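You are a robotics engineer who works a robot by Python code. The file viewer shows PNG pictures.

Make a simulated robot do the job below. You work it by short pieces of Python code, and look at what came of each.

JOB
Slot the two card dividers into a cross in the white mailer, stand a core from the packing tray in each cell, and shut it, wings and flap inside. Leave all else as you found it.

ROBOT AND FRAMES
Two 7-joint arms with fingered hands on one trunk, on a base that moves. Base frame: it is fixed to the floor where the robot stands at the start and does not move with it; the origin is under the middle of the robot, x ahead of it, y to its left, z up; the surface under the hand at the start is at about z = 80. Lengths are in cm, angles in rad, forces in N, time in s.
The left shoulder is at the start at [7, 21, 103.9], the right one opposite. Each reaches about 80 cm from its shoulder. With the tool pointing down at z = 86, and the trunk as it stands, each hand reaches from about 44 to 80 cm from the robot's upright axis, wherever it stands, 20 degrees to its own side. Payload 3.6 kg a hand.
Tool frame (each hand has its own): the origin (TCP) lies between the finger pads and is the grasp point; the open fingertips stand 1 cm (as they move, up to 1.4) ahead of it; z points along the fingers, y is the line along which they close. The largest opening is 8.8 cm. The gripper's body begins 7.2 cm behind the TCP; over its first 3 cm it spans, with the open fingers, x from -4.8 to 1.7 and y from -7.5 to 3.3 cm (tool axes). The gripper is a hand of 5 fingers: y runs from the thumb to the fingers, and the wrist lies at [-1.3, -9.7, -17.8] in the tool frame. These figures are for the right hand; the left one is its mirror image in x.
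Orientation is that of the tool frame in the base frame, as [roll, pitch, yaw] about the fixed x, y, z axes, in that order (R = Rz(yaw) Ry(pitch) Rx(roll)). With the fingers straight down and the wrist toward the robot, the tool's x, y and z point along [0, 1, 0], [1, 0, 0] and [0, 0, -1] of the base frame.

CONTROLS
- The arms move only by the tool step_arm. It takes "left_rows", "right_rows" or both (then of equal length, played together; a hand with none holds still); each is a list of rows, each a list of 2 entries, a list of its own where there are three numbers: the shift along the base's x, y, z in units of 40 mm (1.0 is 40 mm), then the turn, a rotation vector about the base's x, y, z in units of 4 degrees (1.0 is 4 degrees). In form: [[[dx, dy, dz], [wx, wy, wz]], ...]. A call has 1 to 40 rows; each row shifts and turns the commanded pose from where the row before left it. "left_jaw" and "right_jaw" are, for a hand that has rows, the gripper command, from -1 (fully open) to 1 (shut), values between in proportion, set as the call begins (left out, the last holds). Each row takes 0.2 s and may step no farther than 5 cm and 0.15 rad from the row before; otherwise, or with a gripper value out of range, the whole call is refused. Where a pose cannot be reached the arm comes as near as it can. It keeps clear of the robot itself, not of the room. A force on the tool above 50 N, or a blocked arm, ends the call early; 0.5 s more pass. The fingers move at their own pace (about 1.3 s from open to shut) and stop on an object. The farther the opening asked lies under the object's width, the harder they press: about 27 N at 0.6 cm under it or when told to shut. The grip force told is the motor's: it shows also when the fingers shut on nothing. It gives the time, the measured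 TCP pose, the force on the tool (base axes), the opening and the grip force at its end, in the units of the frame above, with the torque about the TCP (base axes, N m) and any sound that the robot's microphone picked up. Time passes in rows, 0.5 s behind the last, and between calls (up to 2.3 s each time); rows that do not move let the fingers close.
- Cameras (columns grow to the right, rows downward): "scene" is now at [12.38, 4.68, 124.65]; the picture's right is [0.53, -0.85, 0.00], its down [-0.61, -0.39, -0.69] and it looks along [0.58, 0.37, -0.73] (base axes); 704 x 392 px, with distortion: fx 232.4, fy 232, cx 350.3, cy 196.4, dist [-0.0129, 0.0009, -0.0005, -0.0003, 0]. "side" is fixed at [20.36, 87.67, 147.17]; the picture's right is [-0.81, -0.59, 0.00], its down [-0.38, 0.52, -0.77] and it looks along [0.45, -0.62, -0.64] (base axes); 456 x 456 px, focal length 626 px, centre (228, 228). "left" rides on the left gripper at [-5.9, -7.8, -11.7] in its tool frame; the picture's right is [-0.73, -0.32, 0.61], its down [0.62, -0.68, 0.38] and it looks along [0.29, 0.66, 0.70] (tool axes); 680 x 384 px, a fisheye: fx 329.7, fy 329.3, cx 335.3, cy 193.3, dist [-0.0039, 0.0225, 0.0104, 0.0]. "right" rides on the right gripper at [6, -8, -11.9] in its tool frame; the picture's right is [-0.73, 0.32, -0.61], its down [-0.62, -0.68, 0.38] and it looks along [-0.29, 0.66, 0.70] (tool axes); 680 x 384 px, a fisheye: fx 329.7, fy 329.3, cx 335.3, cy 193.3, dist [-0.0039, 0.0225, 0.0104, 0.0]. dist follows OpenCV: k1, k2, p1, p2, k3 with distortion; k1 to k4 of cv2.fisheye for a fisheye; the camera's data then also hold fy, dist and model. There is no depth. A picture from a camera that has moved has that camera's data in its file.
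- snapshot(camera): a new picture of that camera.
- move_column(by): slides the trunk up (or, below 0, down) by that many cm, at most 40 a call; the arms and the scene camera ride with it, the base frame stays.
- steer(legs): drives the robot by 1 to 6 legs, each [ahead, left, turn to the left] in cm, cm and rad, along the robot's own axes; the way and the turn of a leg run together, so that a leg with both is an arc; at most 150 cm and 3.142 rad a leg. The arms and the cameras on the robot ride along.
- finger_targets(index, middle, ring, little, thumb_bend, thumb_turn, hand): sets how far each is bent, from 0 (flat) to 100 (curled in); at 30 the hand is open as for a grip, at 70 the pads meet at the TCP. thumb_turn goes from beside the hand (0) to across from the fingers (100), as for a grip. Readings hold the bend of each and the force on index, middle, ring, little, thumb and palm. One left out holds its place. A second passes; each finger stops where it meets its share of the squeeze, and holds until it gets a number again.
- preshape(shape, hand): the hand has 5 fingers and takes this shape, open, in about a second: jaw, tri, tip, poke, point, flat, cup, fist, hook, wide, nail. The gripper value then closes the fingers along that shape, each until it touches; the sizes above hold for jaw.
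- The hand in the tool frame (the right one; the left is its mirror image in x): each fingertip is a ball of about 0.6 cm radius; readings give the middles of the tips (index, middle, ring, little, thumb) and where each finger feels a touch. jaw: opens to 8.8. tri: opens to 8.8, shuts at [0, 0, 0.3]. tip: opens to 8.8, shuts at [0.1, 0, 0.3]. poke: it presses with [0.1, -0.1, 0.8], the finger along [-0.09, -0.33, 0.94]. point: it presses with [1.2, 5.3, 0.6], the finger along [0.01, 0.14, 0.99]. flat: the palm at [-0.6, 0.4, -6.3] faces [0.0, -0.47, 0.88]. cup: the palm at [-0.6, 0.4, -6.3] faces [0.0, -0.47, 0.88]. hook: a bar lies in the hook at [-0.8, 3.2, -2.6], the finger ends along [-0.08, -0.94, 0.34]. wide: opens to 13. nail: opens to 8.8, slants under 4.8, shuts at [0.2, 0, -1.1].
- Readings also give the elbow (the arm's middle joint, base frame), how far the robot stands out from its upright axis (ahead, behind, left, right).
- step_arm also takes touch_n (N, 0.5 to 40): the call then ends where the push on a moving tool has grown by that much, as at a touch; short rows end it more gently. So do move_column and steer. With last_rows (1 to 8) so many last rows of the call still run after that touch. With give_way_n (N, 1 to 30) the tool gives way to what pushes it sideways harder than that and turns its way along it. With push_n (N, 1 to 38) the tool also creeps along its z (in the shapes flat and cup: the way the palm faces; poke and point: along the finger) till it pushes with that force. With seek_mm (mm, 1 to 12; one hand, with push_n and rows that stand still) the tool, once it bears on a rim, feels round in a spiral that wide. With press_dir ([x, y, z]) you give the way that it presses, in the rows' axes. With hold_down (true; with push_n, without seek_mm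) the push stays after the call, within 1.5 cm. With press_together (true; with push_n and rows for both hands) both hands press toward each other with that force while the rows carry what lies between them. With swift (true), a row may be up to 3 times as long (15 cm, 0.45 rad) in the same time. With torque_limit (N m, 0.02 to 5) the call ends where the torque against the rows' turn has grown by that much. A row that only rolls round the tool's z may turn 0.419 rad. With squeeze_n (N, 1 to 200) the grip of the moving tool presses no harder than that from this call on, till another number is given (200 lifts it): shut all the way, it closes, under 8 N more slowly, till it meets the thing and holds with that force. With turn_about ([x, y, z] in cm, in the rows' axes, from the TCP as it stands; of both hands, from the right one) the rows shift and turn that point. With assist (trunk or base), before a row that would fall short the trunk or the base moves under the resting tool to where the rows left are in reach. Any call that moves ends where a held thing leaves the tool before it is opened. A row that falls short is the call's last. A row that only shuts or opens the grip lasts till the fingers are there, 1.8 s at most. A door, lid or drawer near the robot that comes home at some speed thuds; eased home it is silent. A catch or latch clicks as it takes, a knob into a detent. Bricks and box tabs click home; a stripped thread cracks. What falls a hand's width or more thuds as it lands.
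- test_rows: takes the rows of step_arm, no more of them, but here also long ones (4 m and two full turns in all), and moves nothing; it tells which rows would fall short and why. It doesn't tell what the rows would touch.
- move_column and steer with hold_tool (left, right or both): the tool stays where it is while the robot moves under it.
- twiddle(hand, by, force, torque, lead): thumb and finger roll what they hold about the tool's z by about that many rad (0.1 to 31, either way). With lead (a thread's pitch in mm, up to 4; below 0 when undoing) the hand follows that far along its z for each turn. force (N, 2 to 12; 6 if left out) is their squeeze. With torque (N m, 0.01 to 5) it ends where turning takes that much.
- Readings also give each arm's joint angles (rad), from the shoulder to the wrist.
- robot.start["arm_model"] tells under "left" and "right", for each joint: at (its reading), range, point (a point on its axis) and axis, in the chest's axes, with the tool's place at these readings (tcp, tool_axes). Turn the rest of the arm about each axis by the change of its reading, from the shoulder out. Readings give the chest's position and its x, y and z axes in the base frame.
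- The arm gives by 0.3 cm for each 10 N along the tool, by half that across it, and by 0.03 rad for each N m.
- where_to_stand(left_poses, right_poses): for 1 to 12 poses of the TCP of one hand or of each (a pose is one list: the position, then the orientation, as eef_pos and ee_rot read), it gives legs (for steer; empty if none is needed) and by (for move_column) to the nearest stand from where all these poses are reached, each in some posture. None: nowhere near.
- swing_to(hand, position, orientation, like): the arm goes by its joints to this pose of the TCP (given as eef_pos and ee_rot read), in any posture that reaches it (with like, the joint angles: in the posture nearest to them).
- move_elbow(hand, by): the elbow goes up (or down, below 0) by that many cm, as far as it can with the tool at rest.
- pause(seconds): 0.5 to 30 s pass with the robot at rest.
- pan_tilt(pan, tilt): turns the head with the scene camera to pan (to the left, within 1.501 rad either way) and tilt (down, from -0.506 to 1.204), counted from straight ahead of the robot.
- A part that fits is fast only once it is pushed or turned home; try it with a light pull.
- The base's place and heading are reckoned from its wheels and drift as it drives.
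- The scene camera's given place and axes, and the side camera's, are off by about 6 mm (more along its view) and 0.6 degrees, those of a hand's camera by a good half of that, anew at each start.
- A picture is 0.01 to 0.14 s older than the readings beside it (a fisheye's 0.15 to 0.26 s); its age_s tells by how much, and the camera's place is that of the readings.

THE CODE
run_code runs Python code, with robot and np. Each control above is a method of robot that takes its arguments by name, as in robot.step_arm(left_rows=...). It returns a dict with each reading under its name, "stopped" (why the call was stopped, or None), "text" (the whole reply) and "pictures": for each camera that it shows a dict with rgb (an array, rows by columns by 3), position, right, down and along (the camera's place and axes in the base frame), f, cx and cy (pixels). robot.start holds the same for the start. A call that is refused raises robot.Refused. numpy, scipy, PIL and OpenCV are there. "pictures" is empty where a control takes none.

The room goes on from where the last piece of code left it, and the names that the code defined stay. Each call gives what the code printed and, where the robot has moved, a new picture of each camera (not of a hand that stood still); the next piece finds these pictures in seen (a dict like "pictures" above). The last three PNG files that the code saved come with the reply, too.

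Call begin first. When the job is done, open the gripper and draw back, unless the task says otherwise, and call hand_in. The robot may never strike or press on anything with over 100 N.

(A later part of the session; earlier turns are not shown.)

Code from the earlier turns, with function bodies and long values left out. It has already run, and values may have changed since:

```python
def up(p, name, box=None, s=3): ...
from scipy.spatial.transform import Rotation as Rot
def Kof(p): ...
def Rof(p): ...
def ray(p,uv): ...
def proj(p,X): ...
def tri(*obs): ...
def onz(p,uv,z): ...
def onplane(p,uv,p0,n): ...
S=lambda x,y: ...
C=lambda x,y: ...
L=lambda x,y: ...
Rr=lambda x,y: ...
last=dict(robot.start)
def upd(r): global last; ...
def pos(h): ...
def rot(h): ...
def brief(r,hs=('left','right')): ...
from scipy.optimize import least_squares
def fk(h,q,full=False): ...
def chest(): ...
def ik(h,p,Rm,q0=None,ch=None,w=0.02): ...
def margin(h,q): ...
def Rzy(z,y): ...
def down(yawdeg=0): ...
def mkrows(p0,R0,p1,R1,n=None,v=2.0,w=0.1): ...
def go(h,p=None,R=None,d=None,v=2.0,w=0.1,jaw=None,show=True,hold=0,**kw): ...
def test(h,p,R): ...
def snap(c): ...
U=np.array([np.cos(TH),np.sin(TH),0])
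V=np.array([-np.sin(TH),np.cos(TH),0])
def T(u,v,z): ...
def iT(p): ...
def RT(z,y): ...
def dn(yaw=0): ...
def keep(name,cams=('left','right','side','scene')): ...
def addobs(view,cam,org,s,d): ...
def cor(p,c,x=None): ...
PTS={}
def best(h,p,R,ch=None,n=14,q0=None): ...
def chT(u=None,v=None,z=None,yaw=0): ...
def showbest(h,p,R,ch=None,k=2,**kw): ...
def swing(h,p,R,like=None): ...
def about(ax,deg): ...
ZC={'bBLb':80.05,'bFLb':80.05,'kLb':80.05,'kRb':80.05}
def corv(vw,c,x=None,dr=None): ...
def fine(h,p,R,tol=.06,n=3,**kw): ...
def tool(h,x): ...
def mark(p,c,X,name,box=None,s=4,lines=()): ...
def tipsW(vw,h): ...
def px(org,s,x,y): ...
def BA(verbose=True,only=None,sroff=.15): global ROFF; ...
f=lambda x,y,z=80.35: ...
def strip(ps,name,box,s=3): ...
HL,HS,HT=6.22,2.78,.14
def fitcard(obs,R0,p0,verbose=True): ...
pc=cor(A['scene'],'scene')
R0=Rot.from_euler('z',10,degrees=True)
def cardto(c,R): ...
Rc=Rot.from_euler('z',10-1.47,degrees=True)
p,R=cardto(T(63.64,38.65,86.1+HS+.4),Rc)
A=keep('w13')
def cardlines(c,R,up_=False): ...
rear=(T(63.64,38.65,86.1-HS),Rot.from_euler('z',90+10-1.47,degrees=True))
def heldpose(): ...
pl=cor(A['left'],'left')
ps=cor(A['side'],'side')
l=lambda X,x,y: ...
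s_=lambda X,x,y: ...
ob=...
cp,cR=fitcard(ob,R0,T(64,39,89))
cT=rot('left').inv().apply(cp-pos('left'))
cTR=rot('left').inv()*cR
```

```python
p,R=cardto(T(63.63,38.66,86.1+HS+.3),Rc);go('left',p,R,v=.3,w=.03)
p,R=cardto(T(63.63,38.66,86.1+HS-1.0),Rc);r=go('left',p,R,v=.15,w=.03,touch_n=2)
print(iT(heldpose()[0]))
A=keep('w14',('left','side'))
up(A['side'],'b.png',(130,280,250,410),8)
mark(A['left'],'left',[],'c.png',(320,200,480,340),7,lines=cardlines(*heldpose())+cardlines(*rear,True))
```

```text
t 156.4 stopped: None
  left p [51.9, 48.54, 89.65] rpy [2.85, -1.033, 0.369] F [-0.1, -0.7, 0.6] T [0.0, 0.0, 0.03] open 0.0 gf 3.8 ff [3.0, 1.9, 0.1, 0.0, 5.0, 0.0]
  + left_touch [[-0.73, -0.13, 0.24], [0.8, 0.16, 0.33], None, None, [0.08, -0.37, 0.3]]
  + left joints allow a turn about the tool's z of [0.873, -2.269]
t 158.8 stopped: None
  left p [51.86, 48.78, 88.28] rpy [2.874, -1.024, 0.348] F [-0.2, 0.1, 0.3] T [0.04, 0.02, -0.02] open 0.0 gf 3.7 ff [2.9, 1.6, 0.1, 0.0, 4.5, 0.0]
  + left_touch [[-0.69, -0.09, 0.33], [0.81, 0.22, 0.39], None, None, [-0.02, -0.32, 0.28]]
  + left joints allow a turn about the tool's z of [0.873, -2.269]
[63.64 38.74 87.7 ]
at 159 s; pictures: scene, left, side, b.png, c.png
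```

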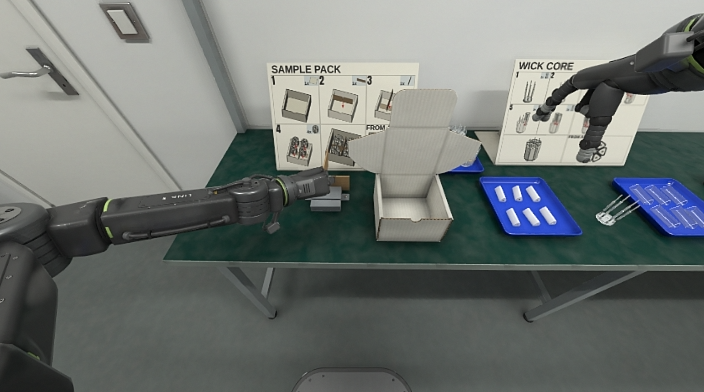

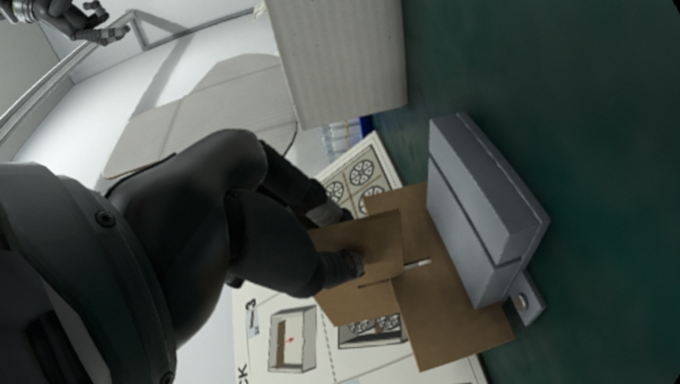

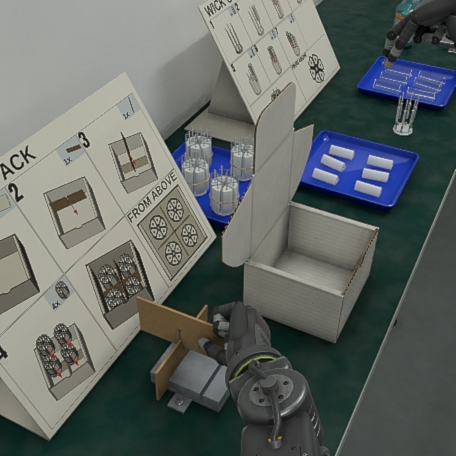

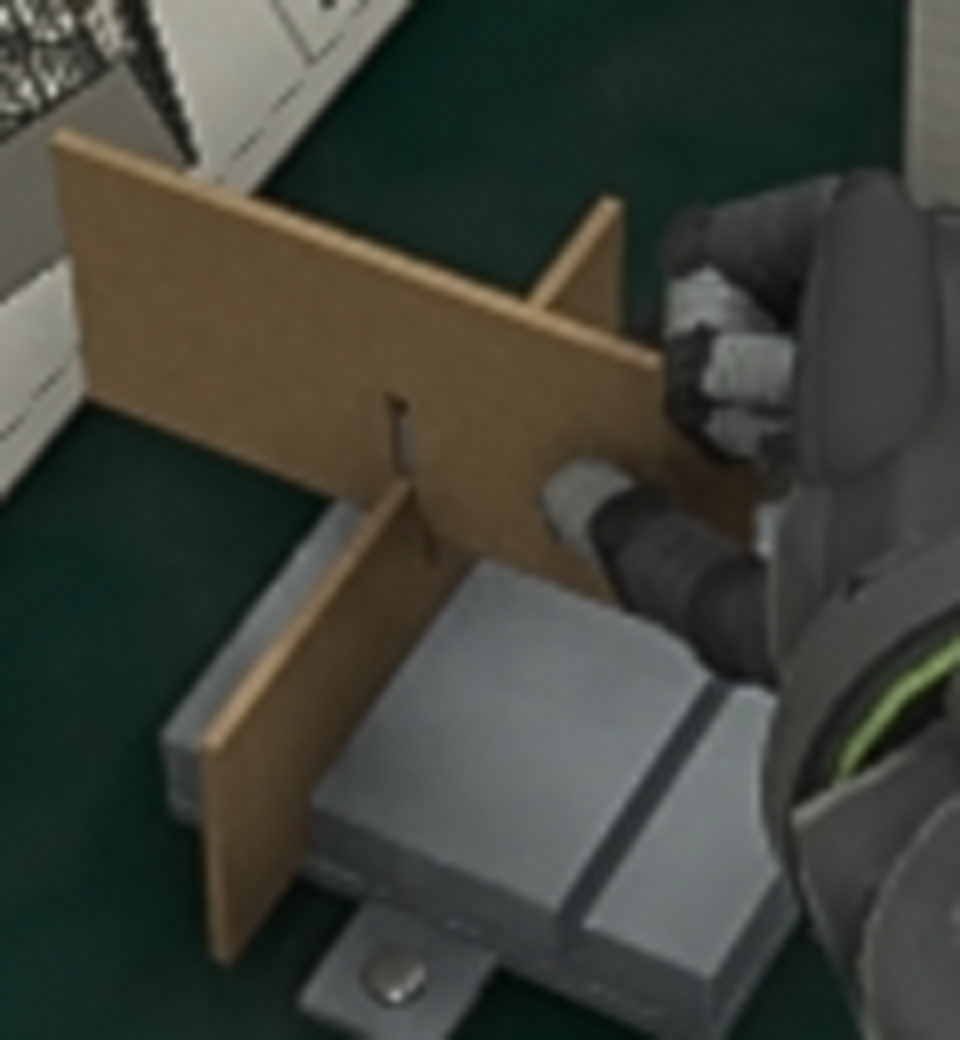

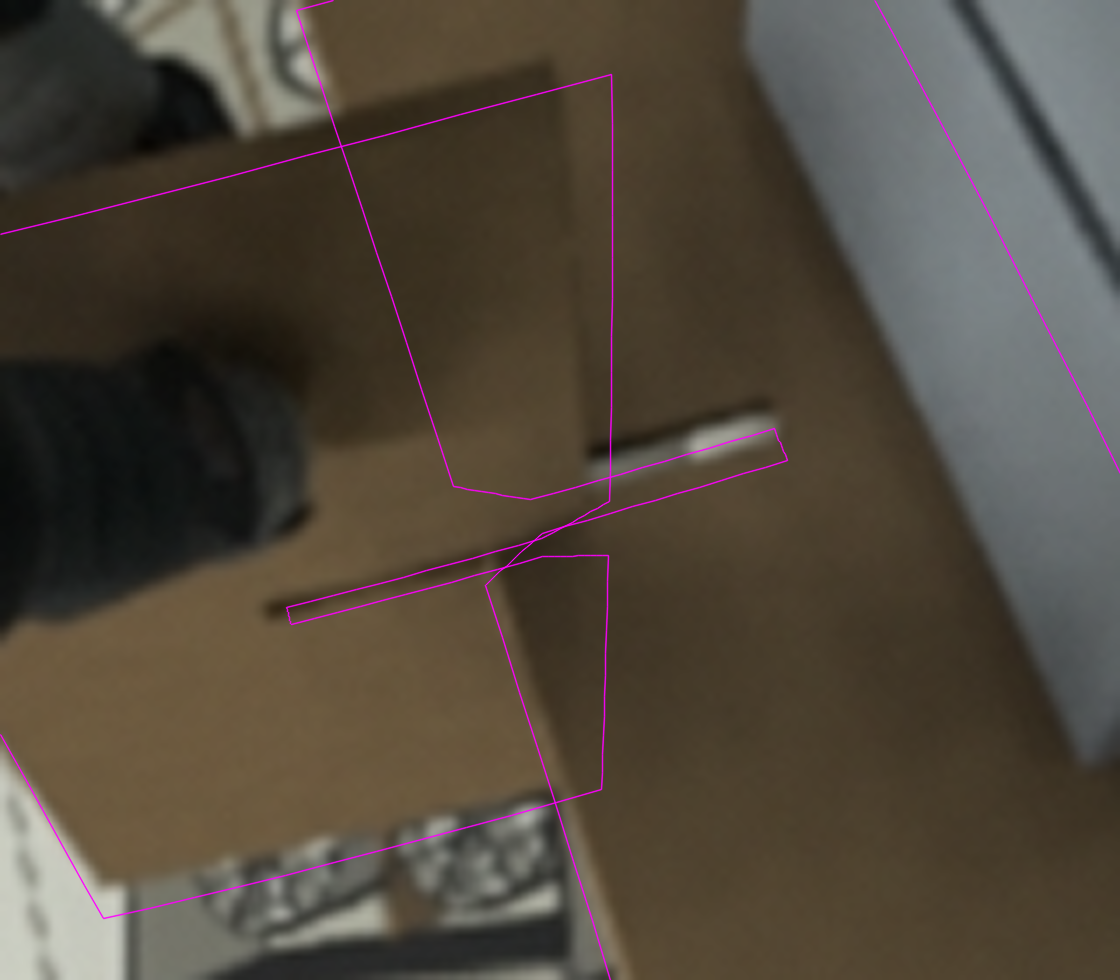

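```python
r=go('left',d=T(.06,-.05,-1.3),v=.15,touch_n=2)
B1=snap('side')
if not r['stopped']: r=go('left',d=T(0,0,-1.2),v=.15,touch_n=2)
print(iT(heldpose()[0]))
A=keep('w15',('left','side'))
strip([B1,A['side']],'b.png',(130,280,250,410),6)
up(A['left'],'c.png',(280,160,520,380),5)
```

```text
t 161.0 stopped: None
  left p [51.97, 48.78, 87.05] rpy [2.871, -1.024, 0.351] F [0.8, 0.2, 0.2] T [0.01, -0.05, -0.01] open 0.0 gf 4.0 ff [2.9, 2.0, 0.0, 0.0, 5.0, 0.1]
  + left_touch [[-0.68, -0.11, 0.32], [0.82, 0.05, 0.28], None, None, [0.01, -0.28, 0.26]]
  + left joints allow a turn about the tool's z of [0.873, -2.094]
t 163.2 stopped: None
  left p [51.96, 48.79, 85.74] rpy [2.874, -1.024, 0.348] F [0.1, -0.1, -0.5] T [0.0, 0.01, 0.02] open 0.0 gf 4.5 ff [3.0, 1.8, 0.0, 0.0, 4.8, 0.1]
  + left_touch [[-0.78, 0.03, 0.42], [0.83, 0.06, 0.27], None, None, [-0.07, -0.31, 0.31]]
  + left joints allow a turn about the tool's z of [0.873, -1.92]
[63.74 38.74 85.16]
at 163 s; pictures: scene, left, side, b.png, c.png
```

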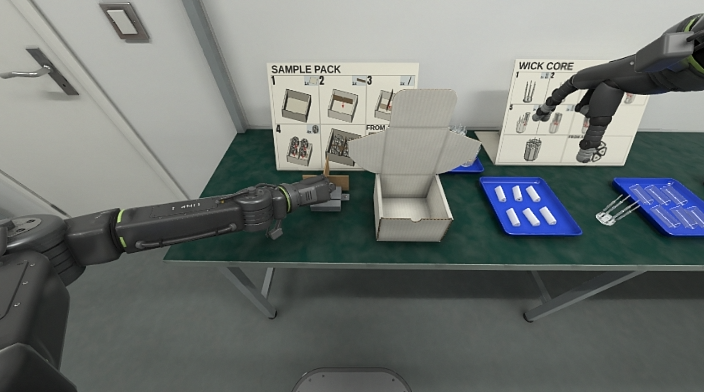

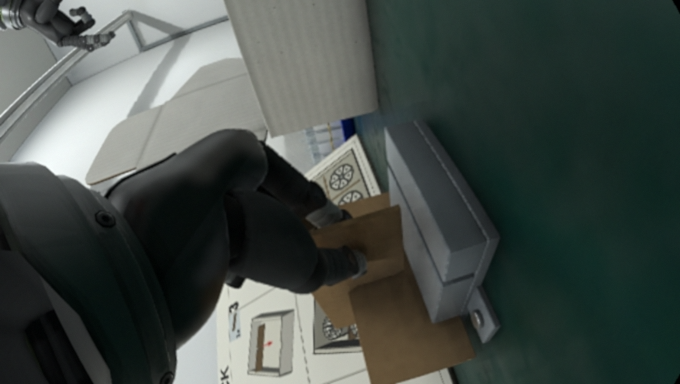

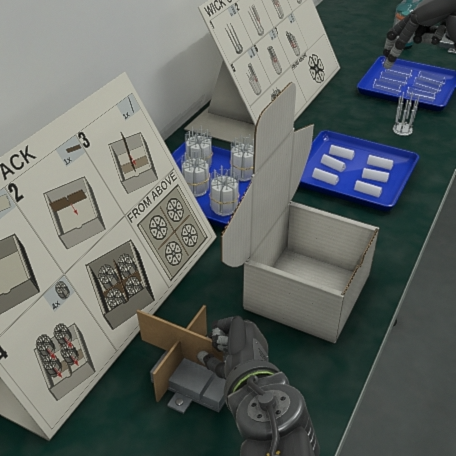

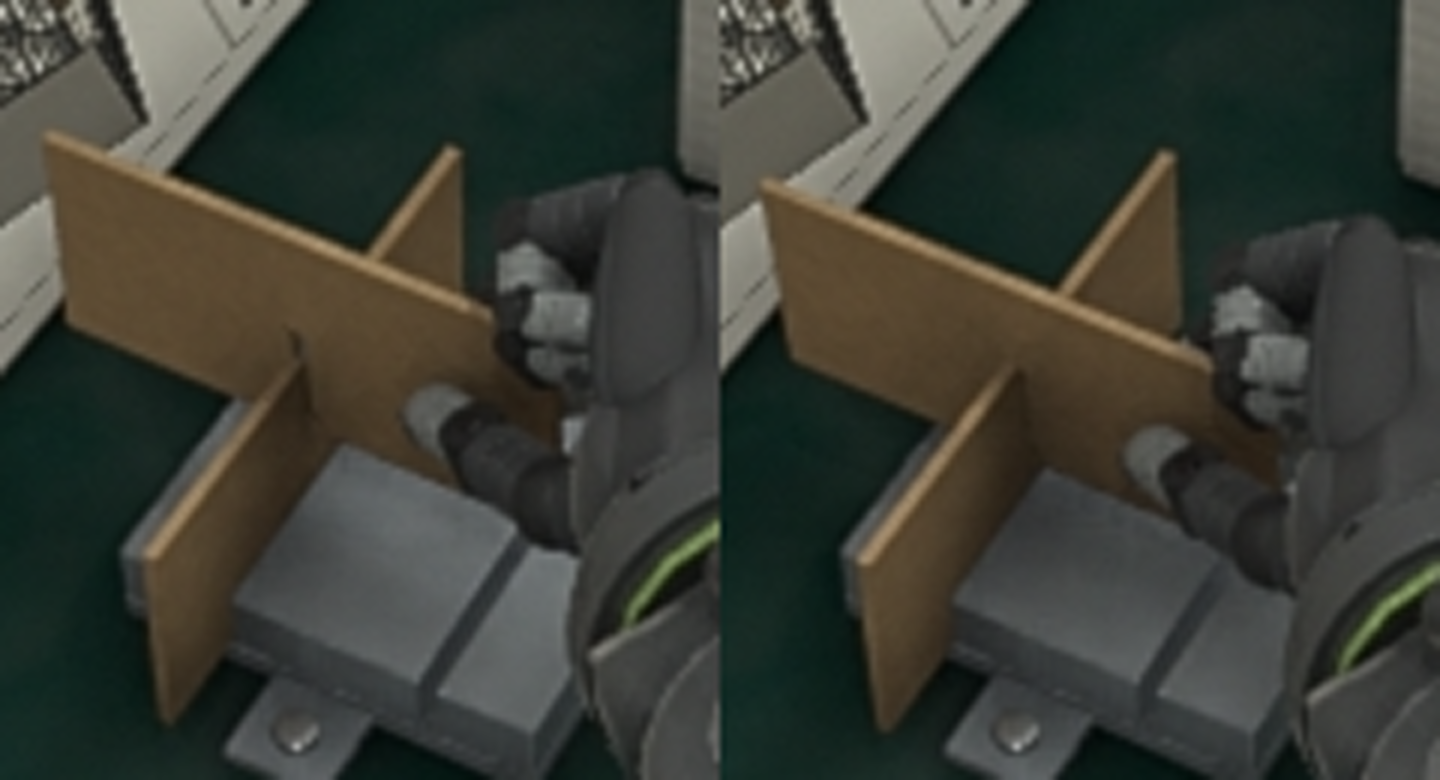

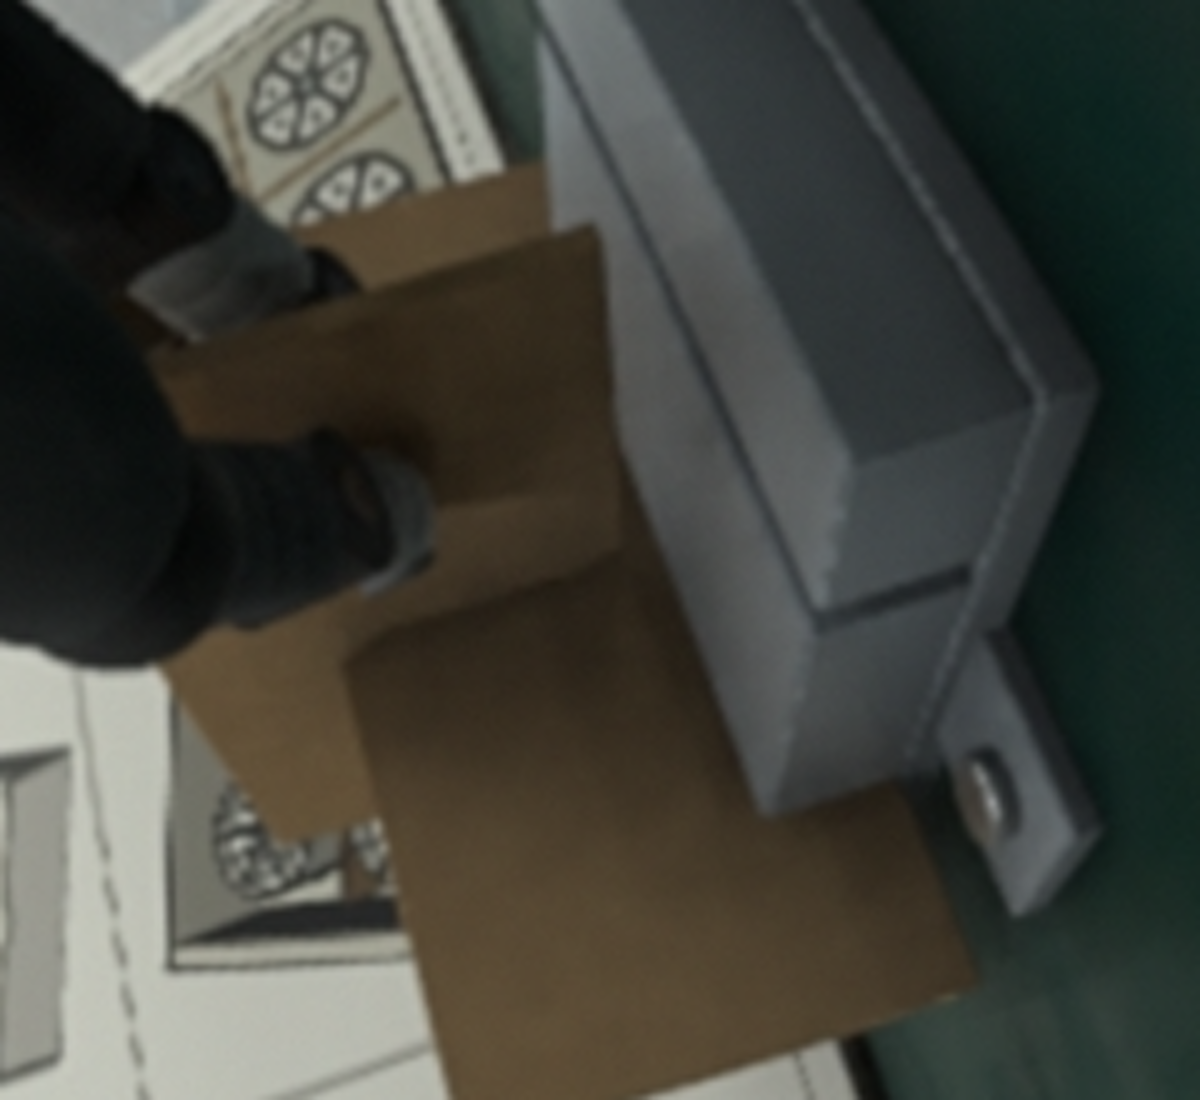

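```python
go('left',d=[0,0,0],jaw=.45,hold=5)
go('left',d=T(-4.5,0,1.5),v=.7)
go('left',d=T(-3,2,6),v=1.5)
go('left',T(50,40,100),dn(-20))
print(last['left_joint angles'],iT(last['left_elbow']))
r=upd(robot.move_column(by=10));print(iT(pos('left')),iT(pos('right')))
go('left',T(52,31,103),dn(-10))
A=keep('w16')
up(A['left'],'a.png',(340,0,680,300),4)
```

```text
t 165.6 stopped: None
  left p [51.96, 48.79, 85.75] rpy [2.874, -1.024, 0.348] F [-1.2, 0.1, 0.0] T [-0.01, 0.01, 0.0] open 2.59 gf 0.1 ff [0.0, 0.1, 0.1, 0.1, 0.1, 0.0]
  + left_mean force [0.05, -0.11, -0.12]
  + right_mean force [0.04, 0.1, 0.03]
  + left joints allow a turn about the tool's z of [0.873, -1.92]
t 167.5 stopped: None
  left p [47.41, 47.92, 87.2] rpy [2.874, -1.024, 0.341] F [-0.6, -0.5, 0.3] T [0.0, 0.04, 0.02] open 2.59 gf 0.1 ff [0.0, 0.1, 0.0, 0.0, 0.0, 0.1]
  + left joints allow a turn about the tool's z of [3.142, -2.618]
t 168.8 stopped: None
  left p [44.29, 49.41, 93.27] rpy [2.874, -1.024, 0.341] F [-0.1, -1.0, -0.3] T [0.0, -0.02, 0.01] open 2.59 gf 0.0 ff [0.0, 0.0, 0.1, 0.0, 0.0, 0.0]
  + left joints allow a turn about the tool's z of [2.793, -2.618]
t 172.9 stopped: None
  left p [42.26, 48.01, 100.13] rpy [3.139, -0.003, 1.399] F [-0.4, -0.2, -0.3] T [0.01, 0.04, -0.01] open 2.59 gf 0.0 ff [0.0, 0.1, 0.0, 0.0, 0.2, 0.1]
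  + left joints allow a turn about the tool's z of [2.094, -1.92]
[1.972, 0.782, -1.723, 2.201, 1.286, -1.216, 1.169] [ 33.08  72.84 118.89]
[ 50.13  40.22 109.94] [ 45.94   1.94 120.89]
t 176.5 stopped: None
  left p [45.72, 39.2, 103.12] rpy [-3.136, -0.004, 1.572] F [0.1, 0.9, 0.4] T [0.03, 0.01, 0.0] open 2.59 gf 0.0 ff [0.1, 0.1, 0.0, 0.0, 0.0, 0.0]
  + left joints allow a turn about the tool's z of [2.269, -1.396]
at 176 s; pictures: scene, right, left, side, a.png
```

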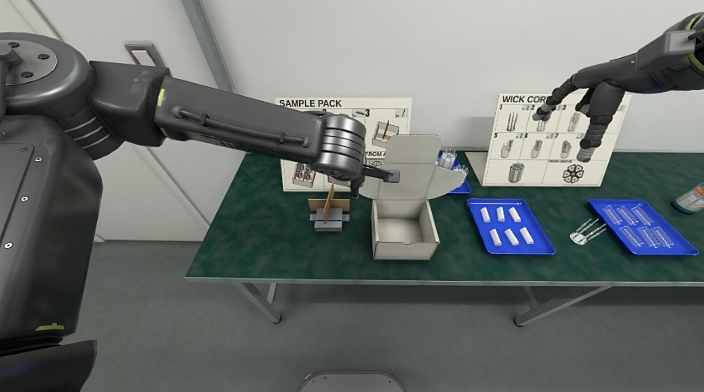

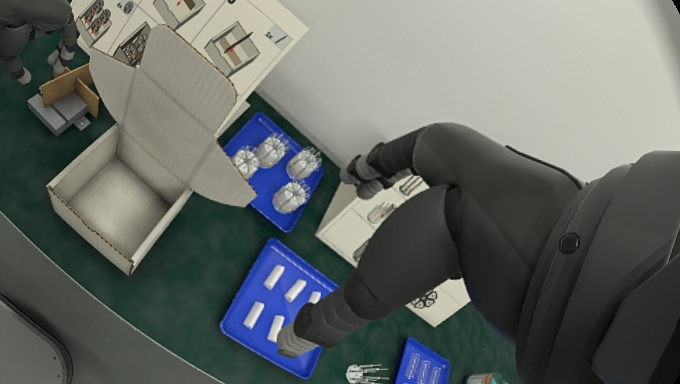

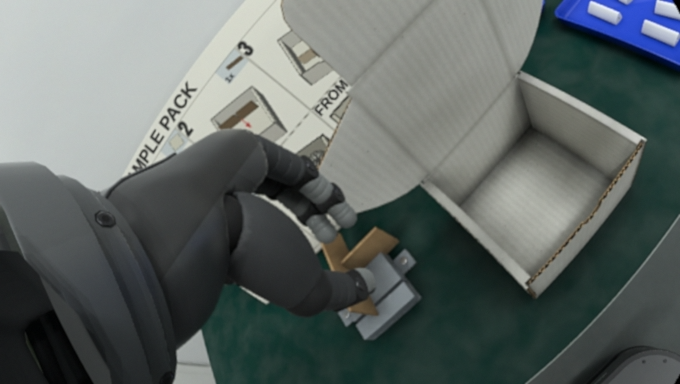

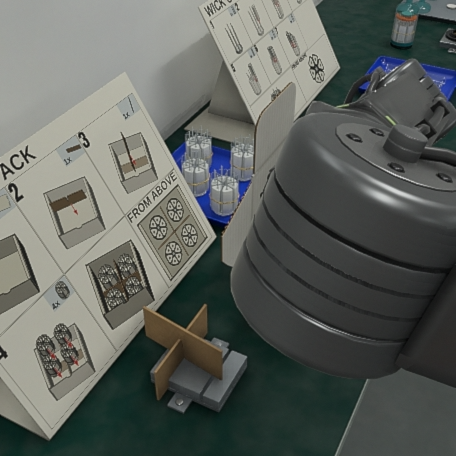

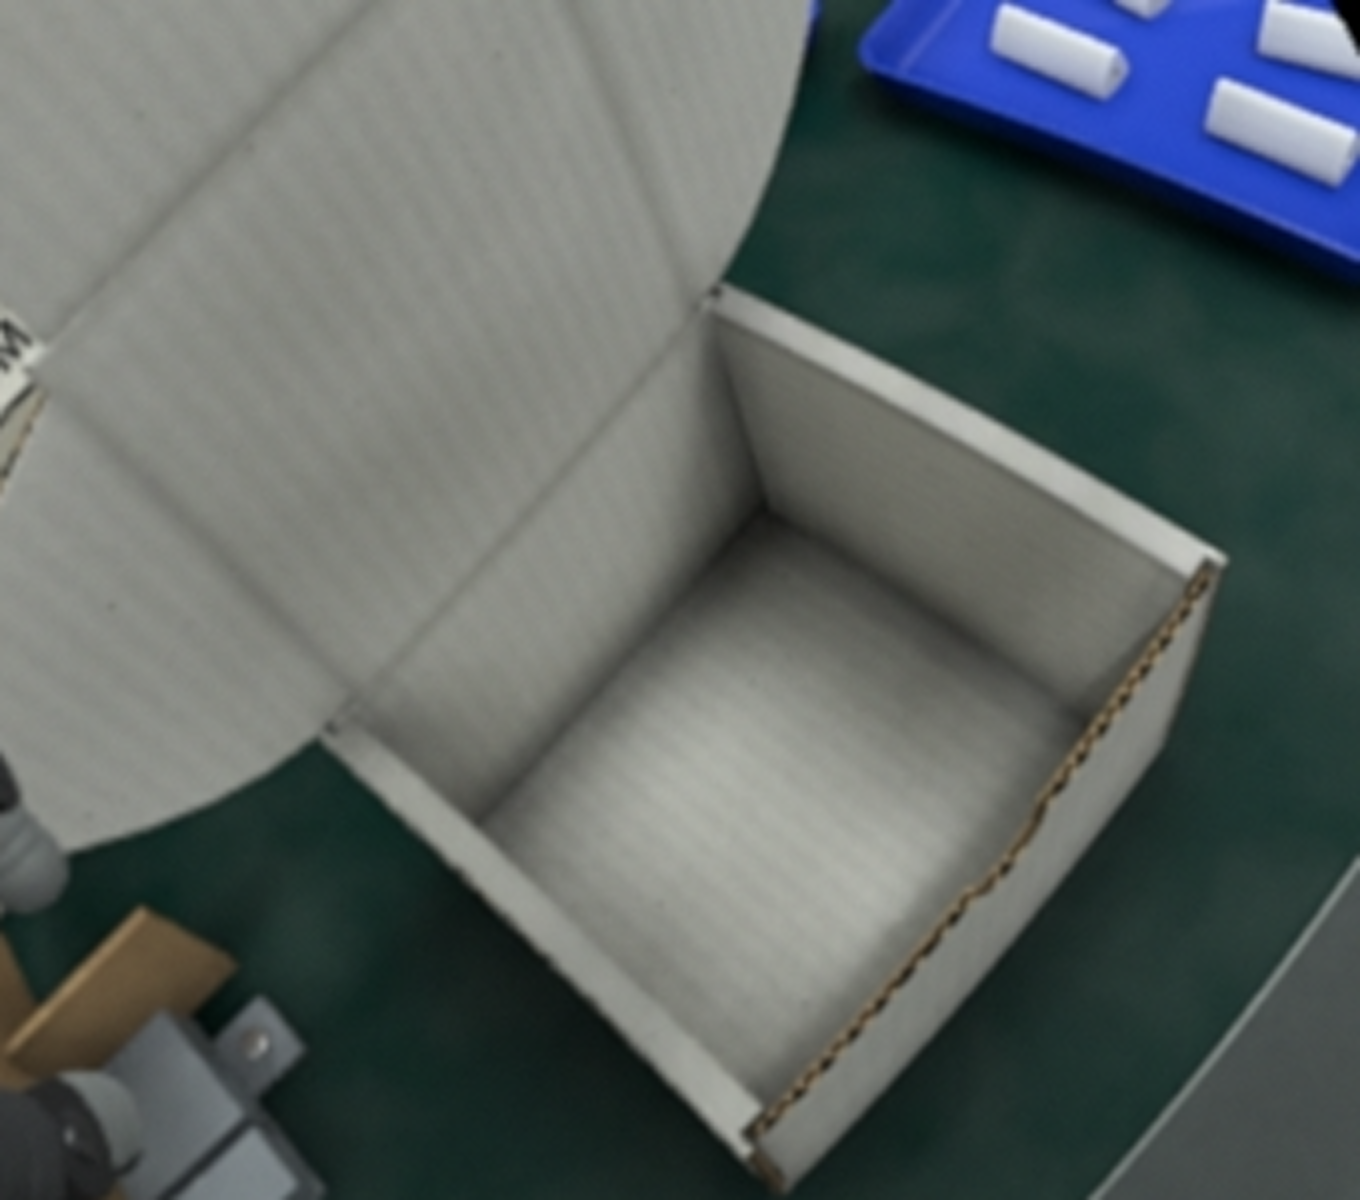

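```python
go('left',T(52,48,100),dn(-10))
go('right',T(51,4,103),dn(10))
A=keep('w17')
up(A['right'],'a.png',(0,0,340,300),4);up(A['left'],'b.png',(340,0,680,300),4);up(A['side'],'c.png',(200,70,400,360),4)
```

```text
t 178.8 stopped: None
  left p [42.9, 56.61, 99.97] rpy [3.135, 0.006, 1.568] F [0.4, 0.1, 0.4] T [0.0, -0.02, 0.0] open 2.59 gf 0.1 ff [0.0, 0.0, 0.0, 0.1, 0.2, 0.0]
  + left joints allow a turn about the tool's z of [2.443, -1.92]
t 181.9 stopped: None
  right p [49.48, 12.89, 103.27] rpy [-3.138, 0.001, 1.922] F [-0.9, -0.4, 0.1] T [-0.01, -0.01, 0.03] open 8.21 gf 0.0 ff [0.0, 0.0, 0.1, 0.0, 0.0, 0.1]
  + right joints allow a turn about the tool's z of [1.396, -1.92]
at 182 s; pictures: scene, right, left, side, a.png, b.png, c.png
```

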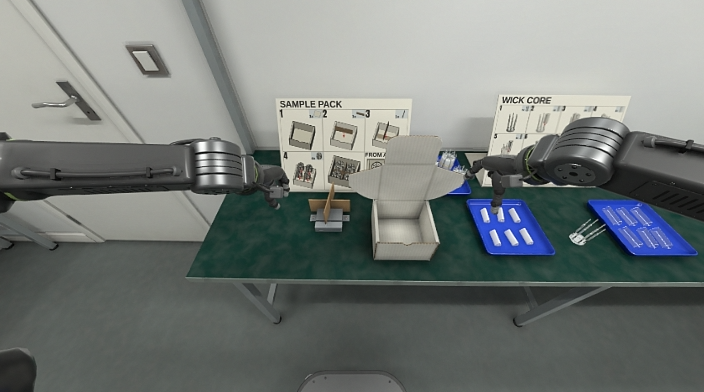

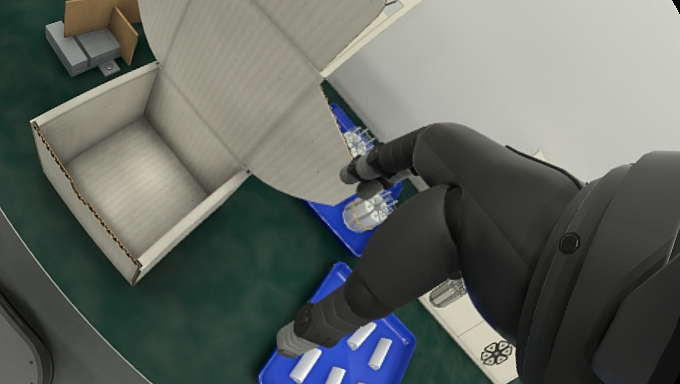

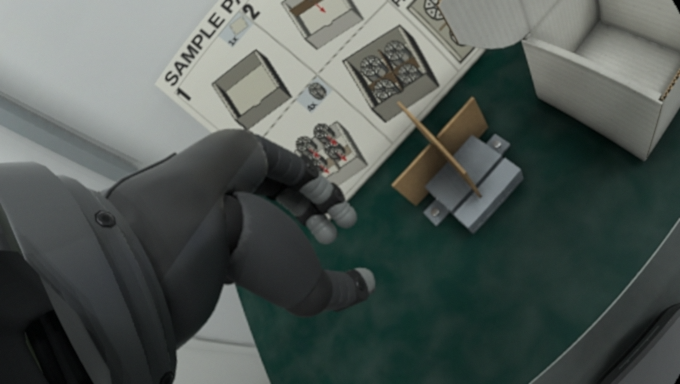

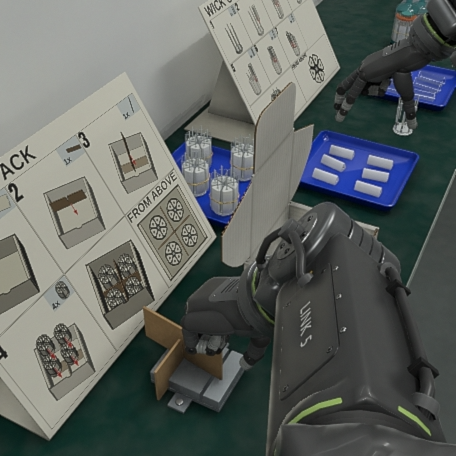

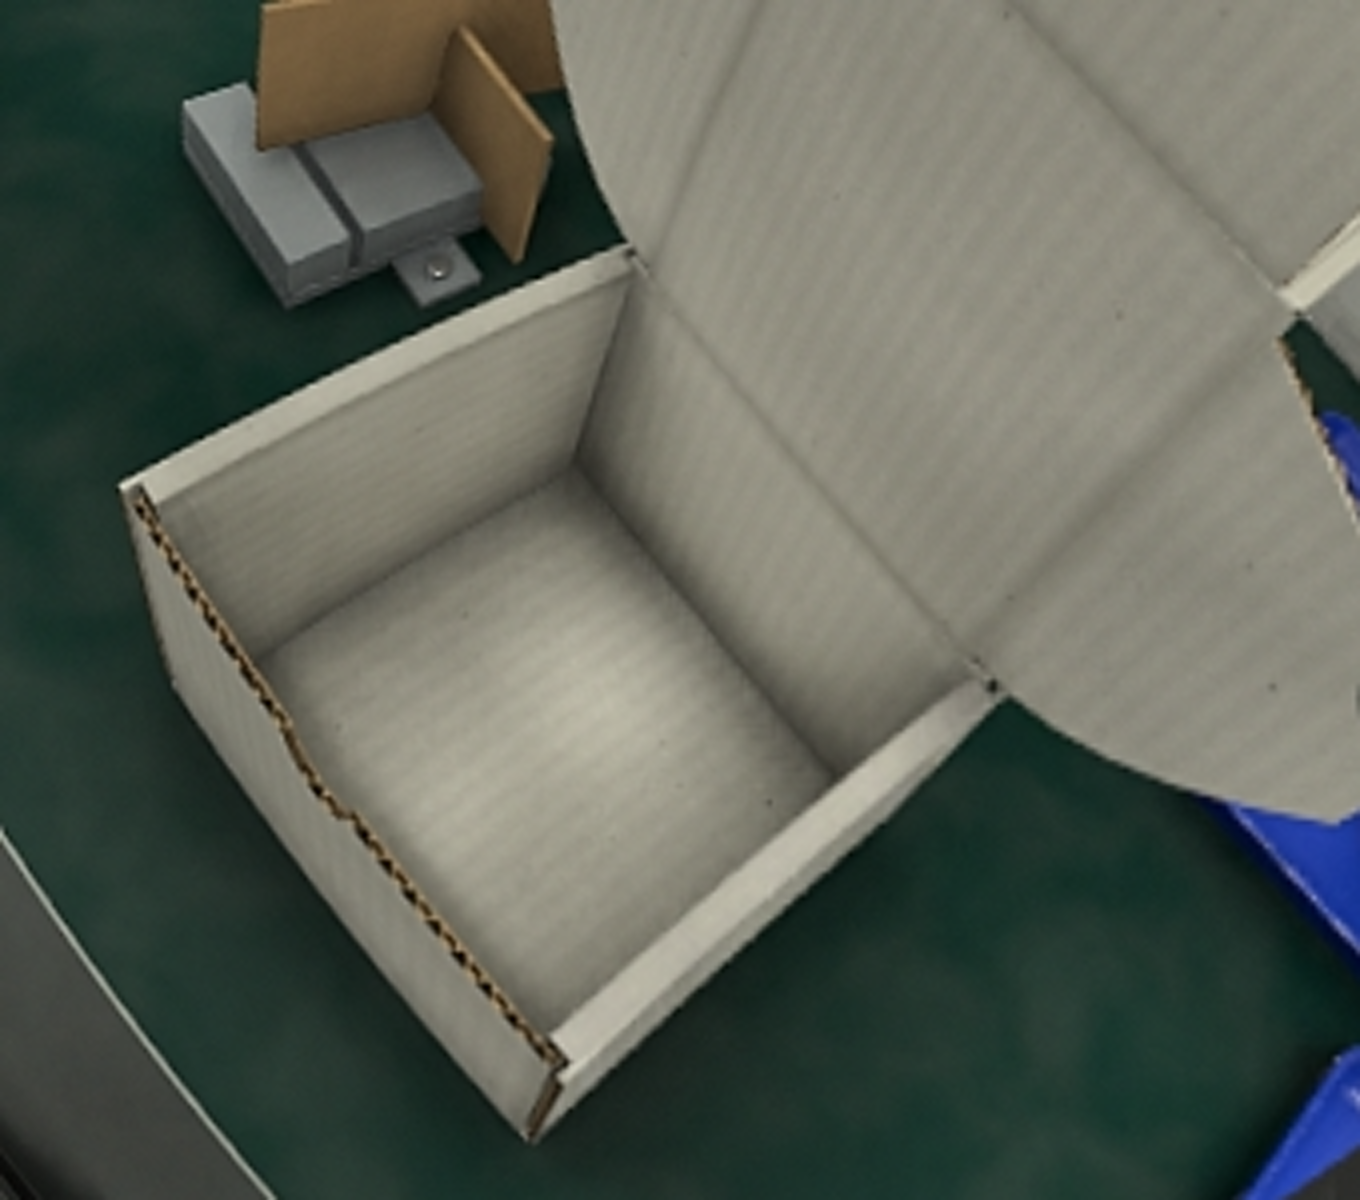

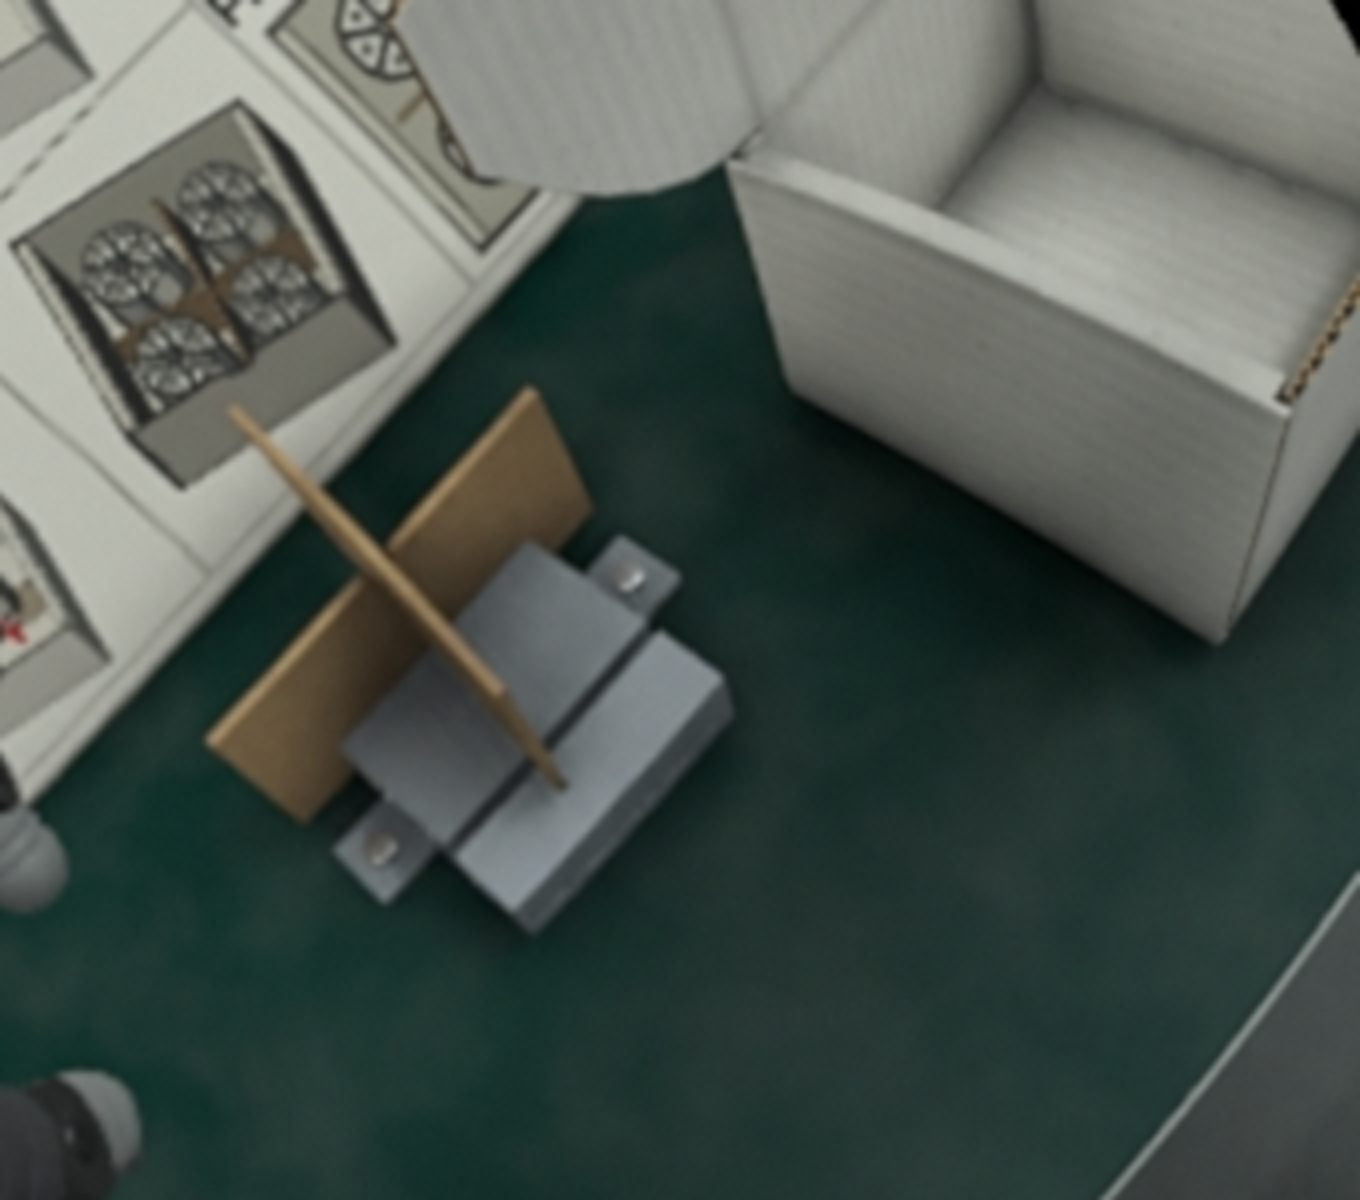

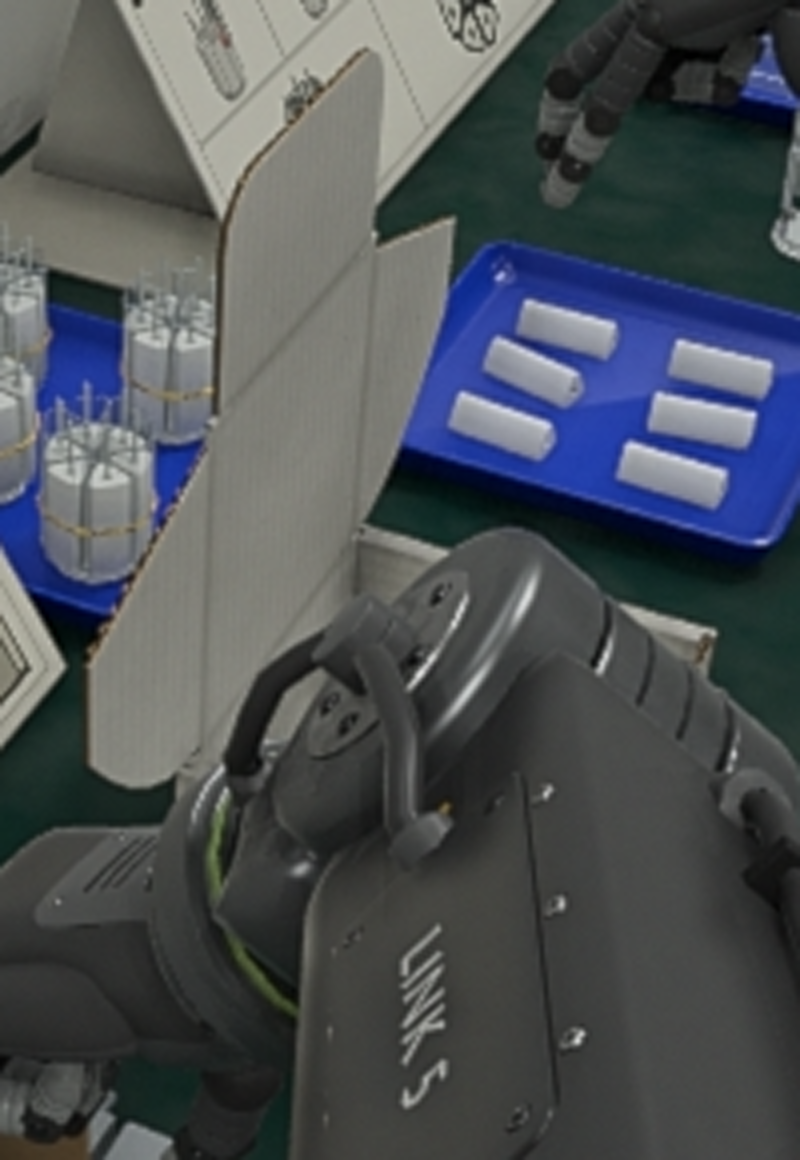

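```python
addobs('w16','left',(340,0),4,dict(bFLt=(741,1152),bFRt=(1227,560),bBLt=(317,739),bBRt=(728,284),bFLb=(783,1196),bFRb=(1164,748),iBRb=(767,510),iFRt=(1184,584),iFLt=(768,1108),iBRt=(708,309),iBLt=(360,718),lidL=(35,372)))
addobs('w17','right',(0,0),4,dict(bFLt=(120,486),bFRt=(566,1083),bBLt=(622,244),bBRt=(1008,697),bFLb=(173,684),bFRb=(531,1143),iBLb=(576,463),iFLt=(161,507),iFRt=(551,1038),iBLt=(640,272),iBRt=(972,674),lidR=(1298,316),kL=(185,103),kR=(289,264),kRb=(288,307),X_R=(550,139)))
addobs('w17','left',(340,0),4,dict(bFLt=(1284,418),bBLt=(728,163),bFLb=(1220,645),bBLb=(790,389),iBRb=(1043,84),kL=(518,908),kLb=(532,936),kR=(722,675),kRb=(734,713),scr=(381,850),X_L=(210,739),X_R=(529,389),X_far=(233,408),X_near=(499,692)))
addobs('s0','side',(0,0),3,dict(bFLt=(1030,886),bBLt=(731,789),bBRt=(876,603),lidL=(760,525),lidR=(882,390),iBRb=(862,745),wingL=(667,708),wingR=(941,373)))
addobs('w10','left',(290,84),4,dict(lidL=(816,286),wingL=(717,403),bFLt=(1111,240)))
addobs('w17','right',(0,0),1,dict(wingR=(354,161)))
addobs('w17','side',(0,0),1,dict(X_far=(144,307),X_L=(153,372)))
ZC['bFRb']=80.05
BA(only=('b','i','l','w','X'))
pl=cor(A['left'],'left');print(iT(onz(pl,px((340,0),4,499,692),87.7)),iT(onz(pl,px((340,0),4,233,408),87.7)))
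print(iT(onz(cor(A['right'],'right'),px((0,0),4,576,463),80.35)))
```

```text
rms 0.7102899885237468 {'v': (array([ 0.01, -0.14]), np.float64(0.12940126980466554))} ROFF [-0.11  0.1  -0.06] tipres [-0.59 -0.12 -0.11  0.44  0.51 -0.38]
left [-0.13 -0.03 -0.99] [ 0.25  0.03 -0.33] sd [0.06 0.07 0.09]
right [-0.13  0.24 -0.29] [ 0.07 -0.14  0.05] sd [0.07 0.07 0.17]
side [-0.53  0.45 -0.14] [-0.37 -0.37  0.23] sd [0.37 0.38 0.26]
scene [-0.07  0.15  0.73] [ 0.15 -0.03 -0.13] sd [0.44 0.44 0.58]
X_L [63.96 44.82 85.86] [0.25 0.09 0.3 ]
X_R [63.51 32.4  86.08] [0.11 0.09 0.12]
X_far [69.57 37.65 87.76] [0.34 0.1  0.32]
bBLb [60.92 25.61 80.01] [0.09 0.09 0.06]
bBLt [60.94 25.7  89.13] [0.1  0.08 0.1 ]
bBRt [60.4   9.92 89.31] [0.13 0.1  0.14]
bFLb [46.88 25.75 80.01] [0.08 0.08 0.06]
bFLt [46.9  25.8  89.18] [0.07 0.07 0.07]
bFRb [46.64 10.33 80.04] [0.1  0.1  0.07]
bFRt [46.61 10.21 89.31] [0.09 0.09 0.15]
iBLt [60.5  24.63 89.18] [0.14 0.1  0.18]
iBRb [59.92 11.31 80.81] [0.16 0.16 0.22]
iBRt [60.28 10.89 89.27] [0.16 0.09 0.19]
iFLt [47.25 24.84 89.25] [0.08 0.08 0.15]
iFRt [47.1  11.04 89.  ] [0.09 0.09 0.15]
lidL [ 60.74  24.29 102.58] [0.11 0.08 0.1 ]
lidR [ 60.57  11.16 102.5 ] [0.14 0.1  0.12]
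wingL [61.03 32.44 98.91] [0.12 0.12 0.12]
wingR [ 59.55   5.42 100.54] [0.16 0.1  0.14]
[57.38 39.64 87.7 ] [69.67 37.66 87.7 ]
[60.77 24.66 80.35]
at 182 s; pictures: none, as the robot has not moved
```

```python
go('right',T(46,-2,112),dn())
Rg=dn(-1.5);G=T(63.72,41.15,84.45)
for p in (G,T(53.8,20.3,85),T(53,20.3,96)):
    q,e=ik('left',p,Rg);print(q,e,margin('left',q))
go('left',G+[0,0,10],Rg,jaw=.45)
go('left',G+[0,0,4.6],Rg,v=1);fine('left',G+[0,0,4.6],Rg,n=1)
A=keep('w18');print(last['left_joint angles'])
mark(A['left'],'left',[PTS['X_L'],PTS['X_R']],'a.png',(220,100,500,384),4)
```

```text
t 183.5 stopped: None
  right p [45.81, 6.13, 112.0] rpy [3.132, -0.005, 1.747] F [-0.3, 0.3, 1.3] T [0.02, 0.06, -0.01] open 8.21 gf 0.1 ff [0.1, 0.0, 0.0, 0.0, 0.0, 0.1]
  + right joints allow a turn about the tool's z of [0.0, -1.396]
[ 1.5   0.44 -2.06  1.5   0.77 -0.86  1.52] 2.332269852802769e-05 0.5084237341793045
[ 1.45 -0.06 -2.    1.46  0.79 -1.21  1.82] 3.770896902324726e-05 0.20326241865388983
[ 1.71 -0.02 -1.91  1.64  1.02 -1.3   1.8 ] 3.357028476311511e-05 0.1105153760516604
t 185.7 stopped: None
  left p [55.66, 51.59, 94.37] rpy [-3.133, -0.003, 1.721] F [-0.4, 0.8, -0.5] T [0.01, -0.02, 0.02] open 2.59 gf 0.1 ff [0.1, 0.0, 0.0, 0.0, 0.0, 0.0]
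  + left joints allow a turn about the tool's z of [0.698, -1.396]
t 187.2 stopped: None
  left p [55.56, 51.57, 89.1] rpy [3.138, 0.005, 1.722] F [-0.8, 0.8, -0.5] T [-0.04, -0.04, 0.04] open 2.59 gf 0.0 ff [0.1, 0.0, 0.0, 0.0, 0.1, 0.0]
  + left joints allow a turn about the tool's z of [0.524, -1.571]
left at [63.62 41.03 89.  ] err [-0.1  -0.12 -0.05] ang [-0.28 -0.07  0.41]
[1.618, 0.471, -2.061, 1.599, 0.86, -0.911, 1.489]
at 188 s; pictures: scene, right, left, side, a.png
```

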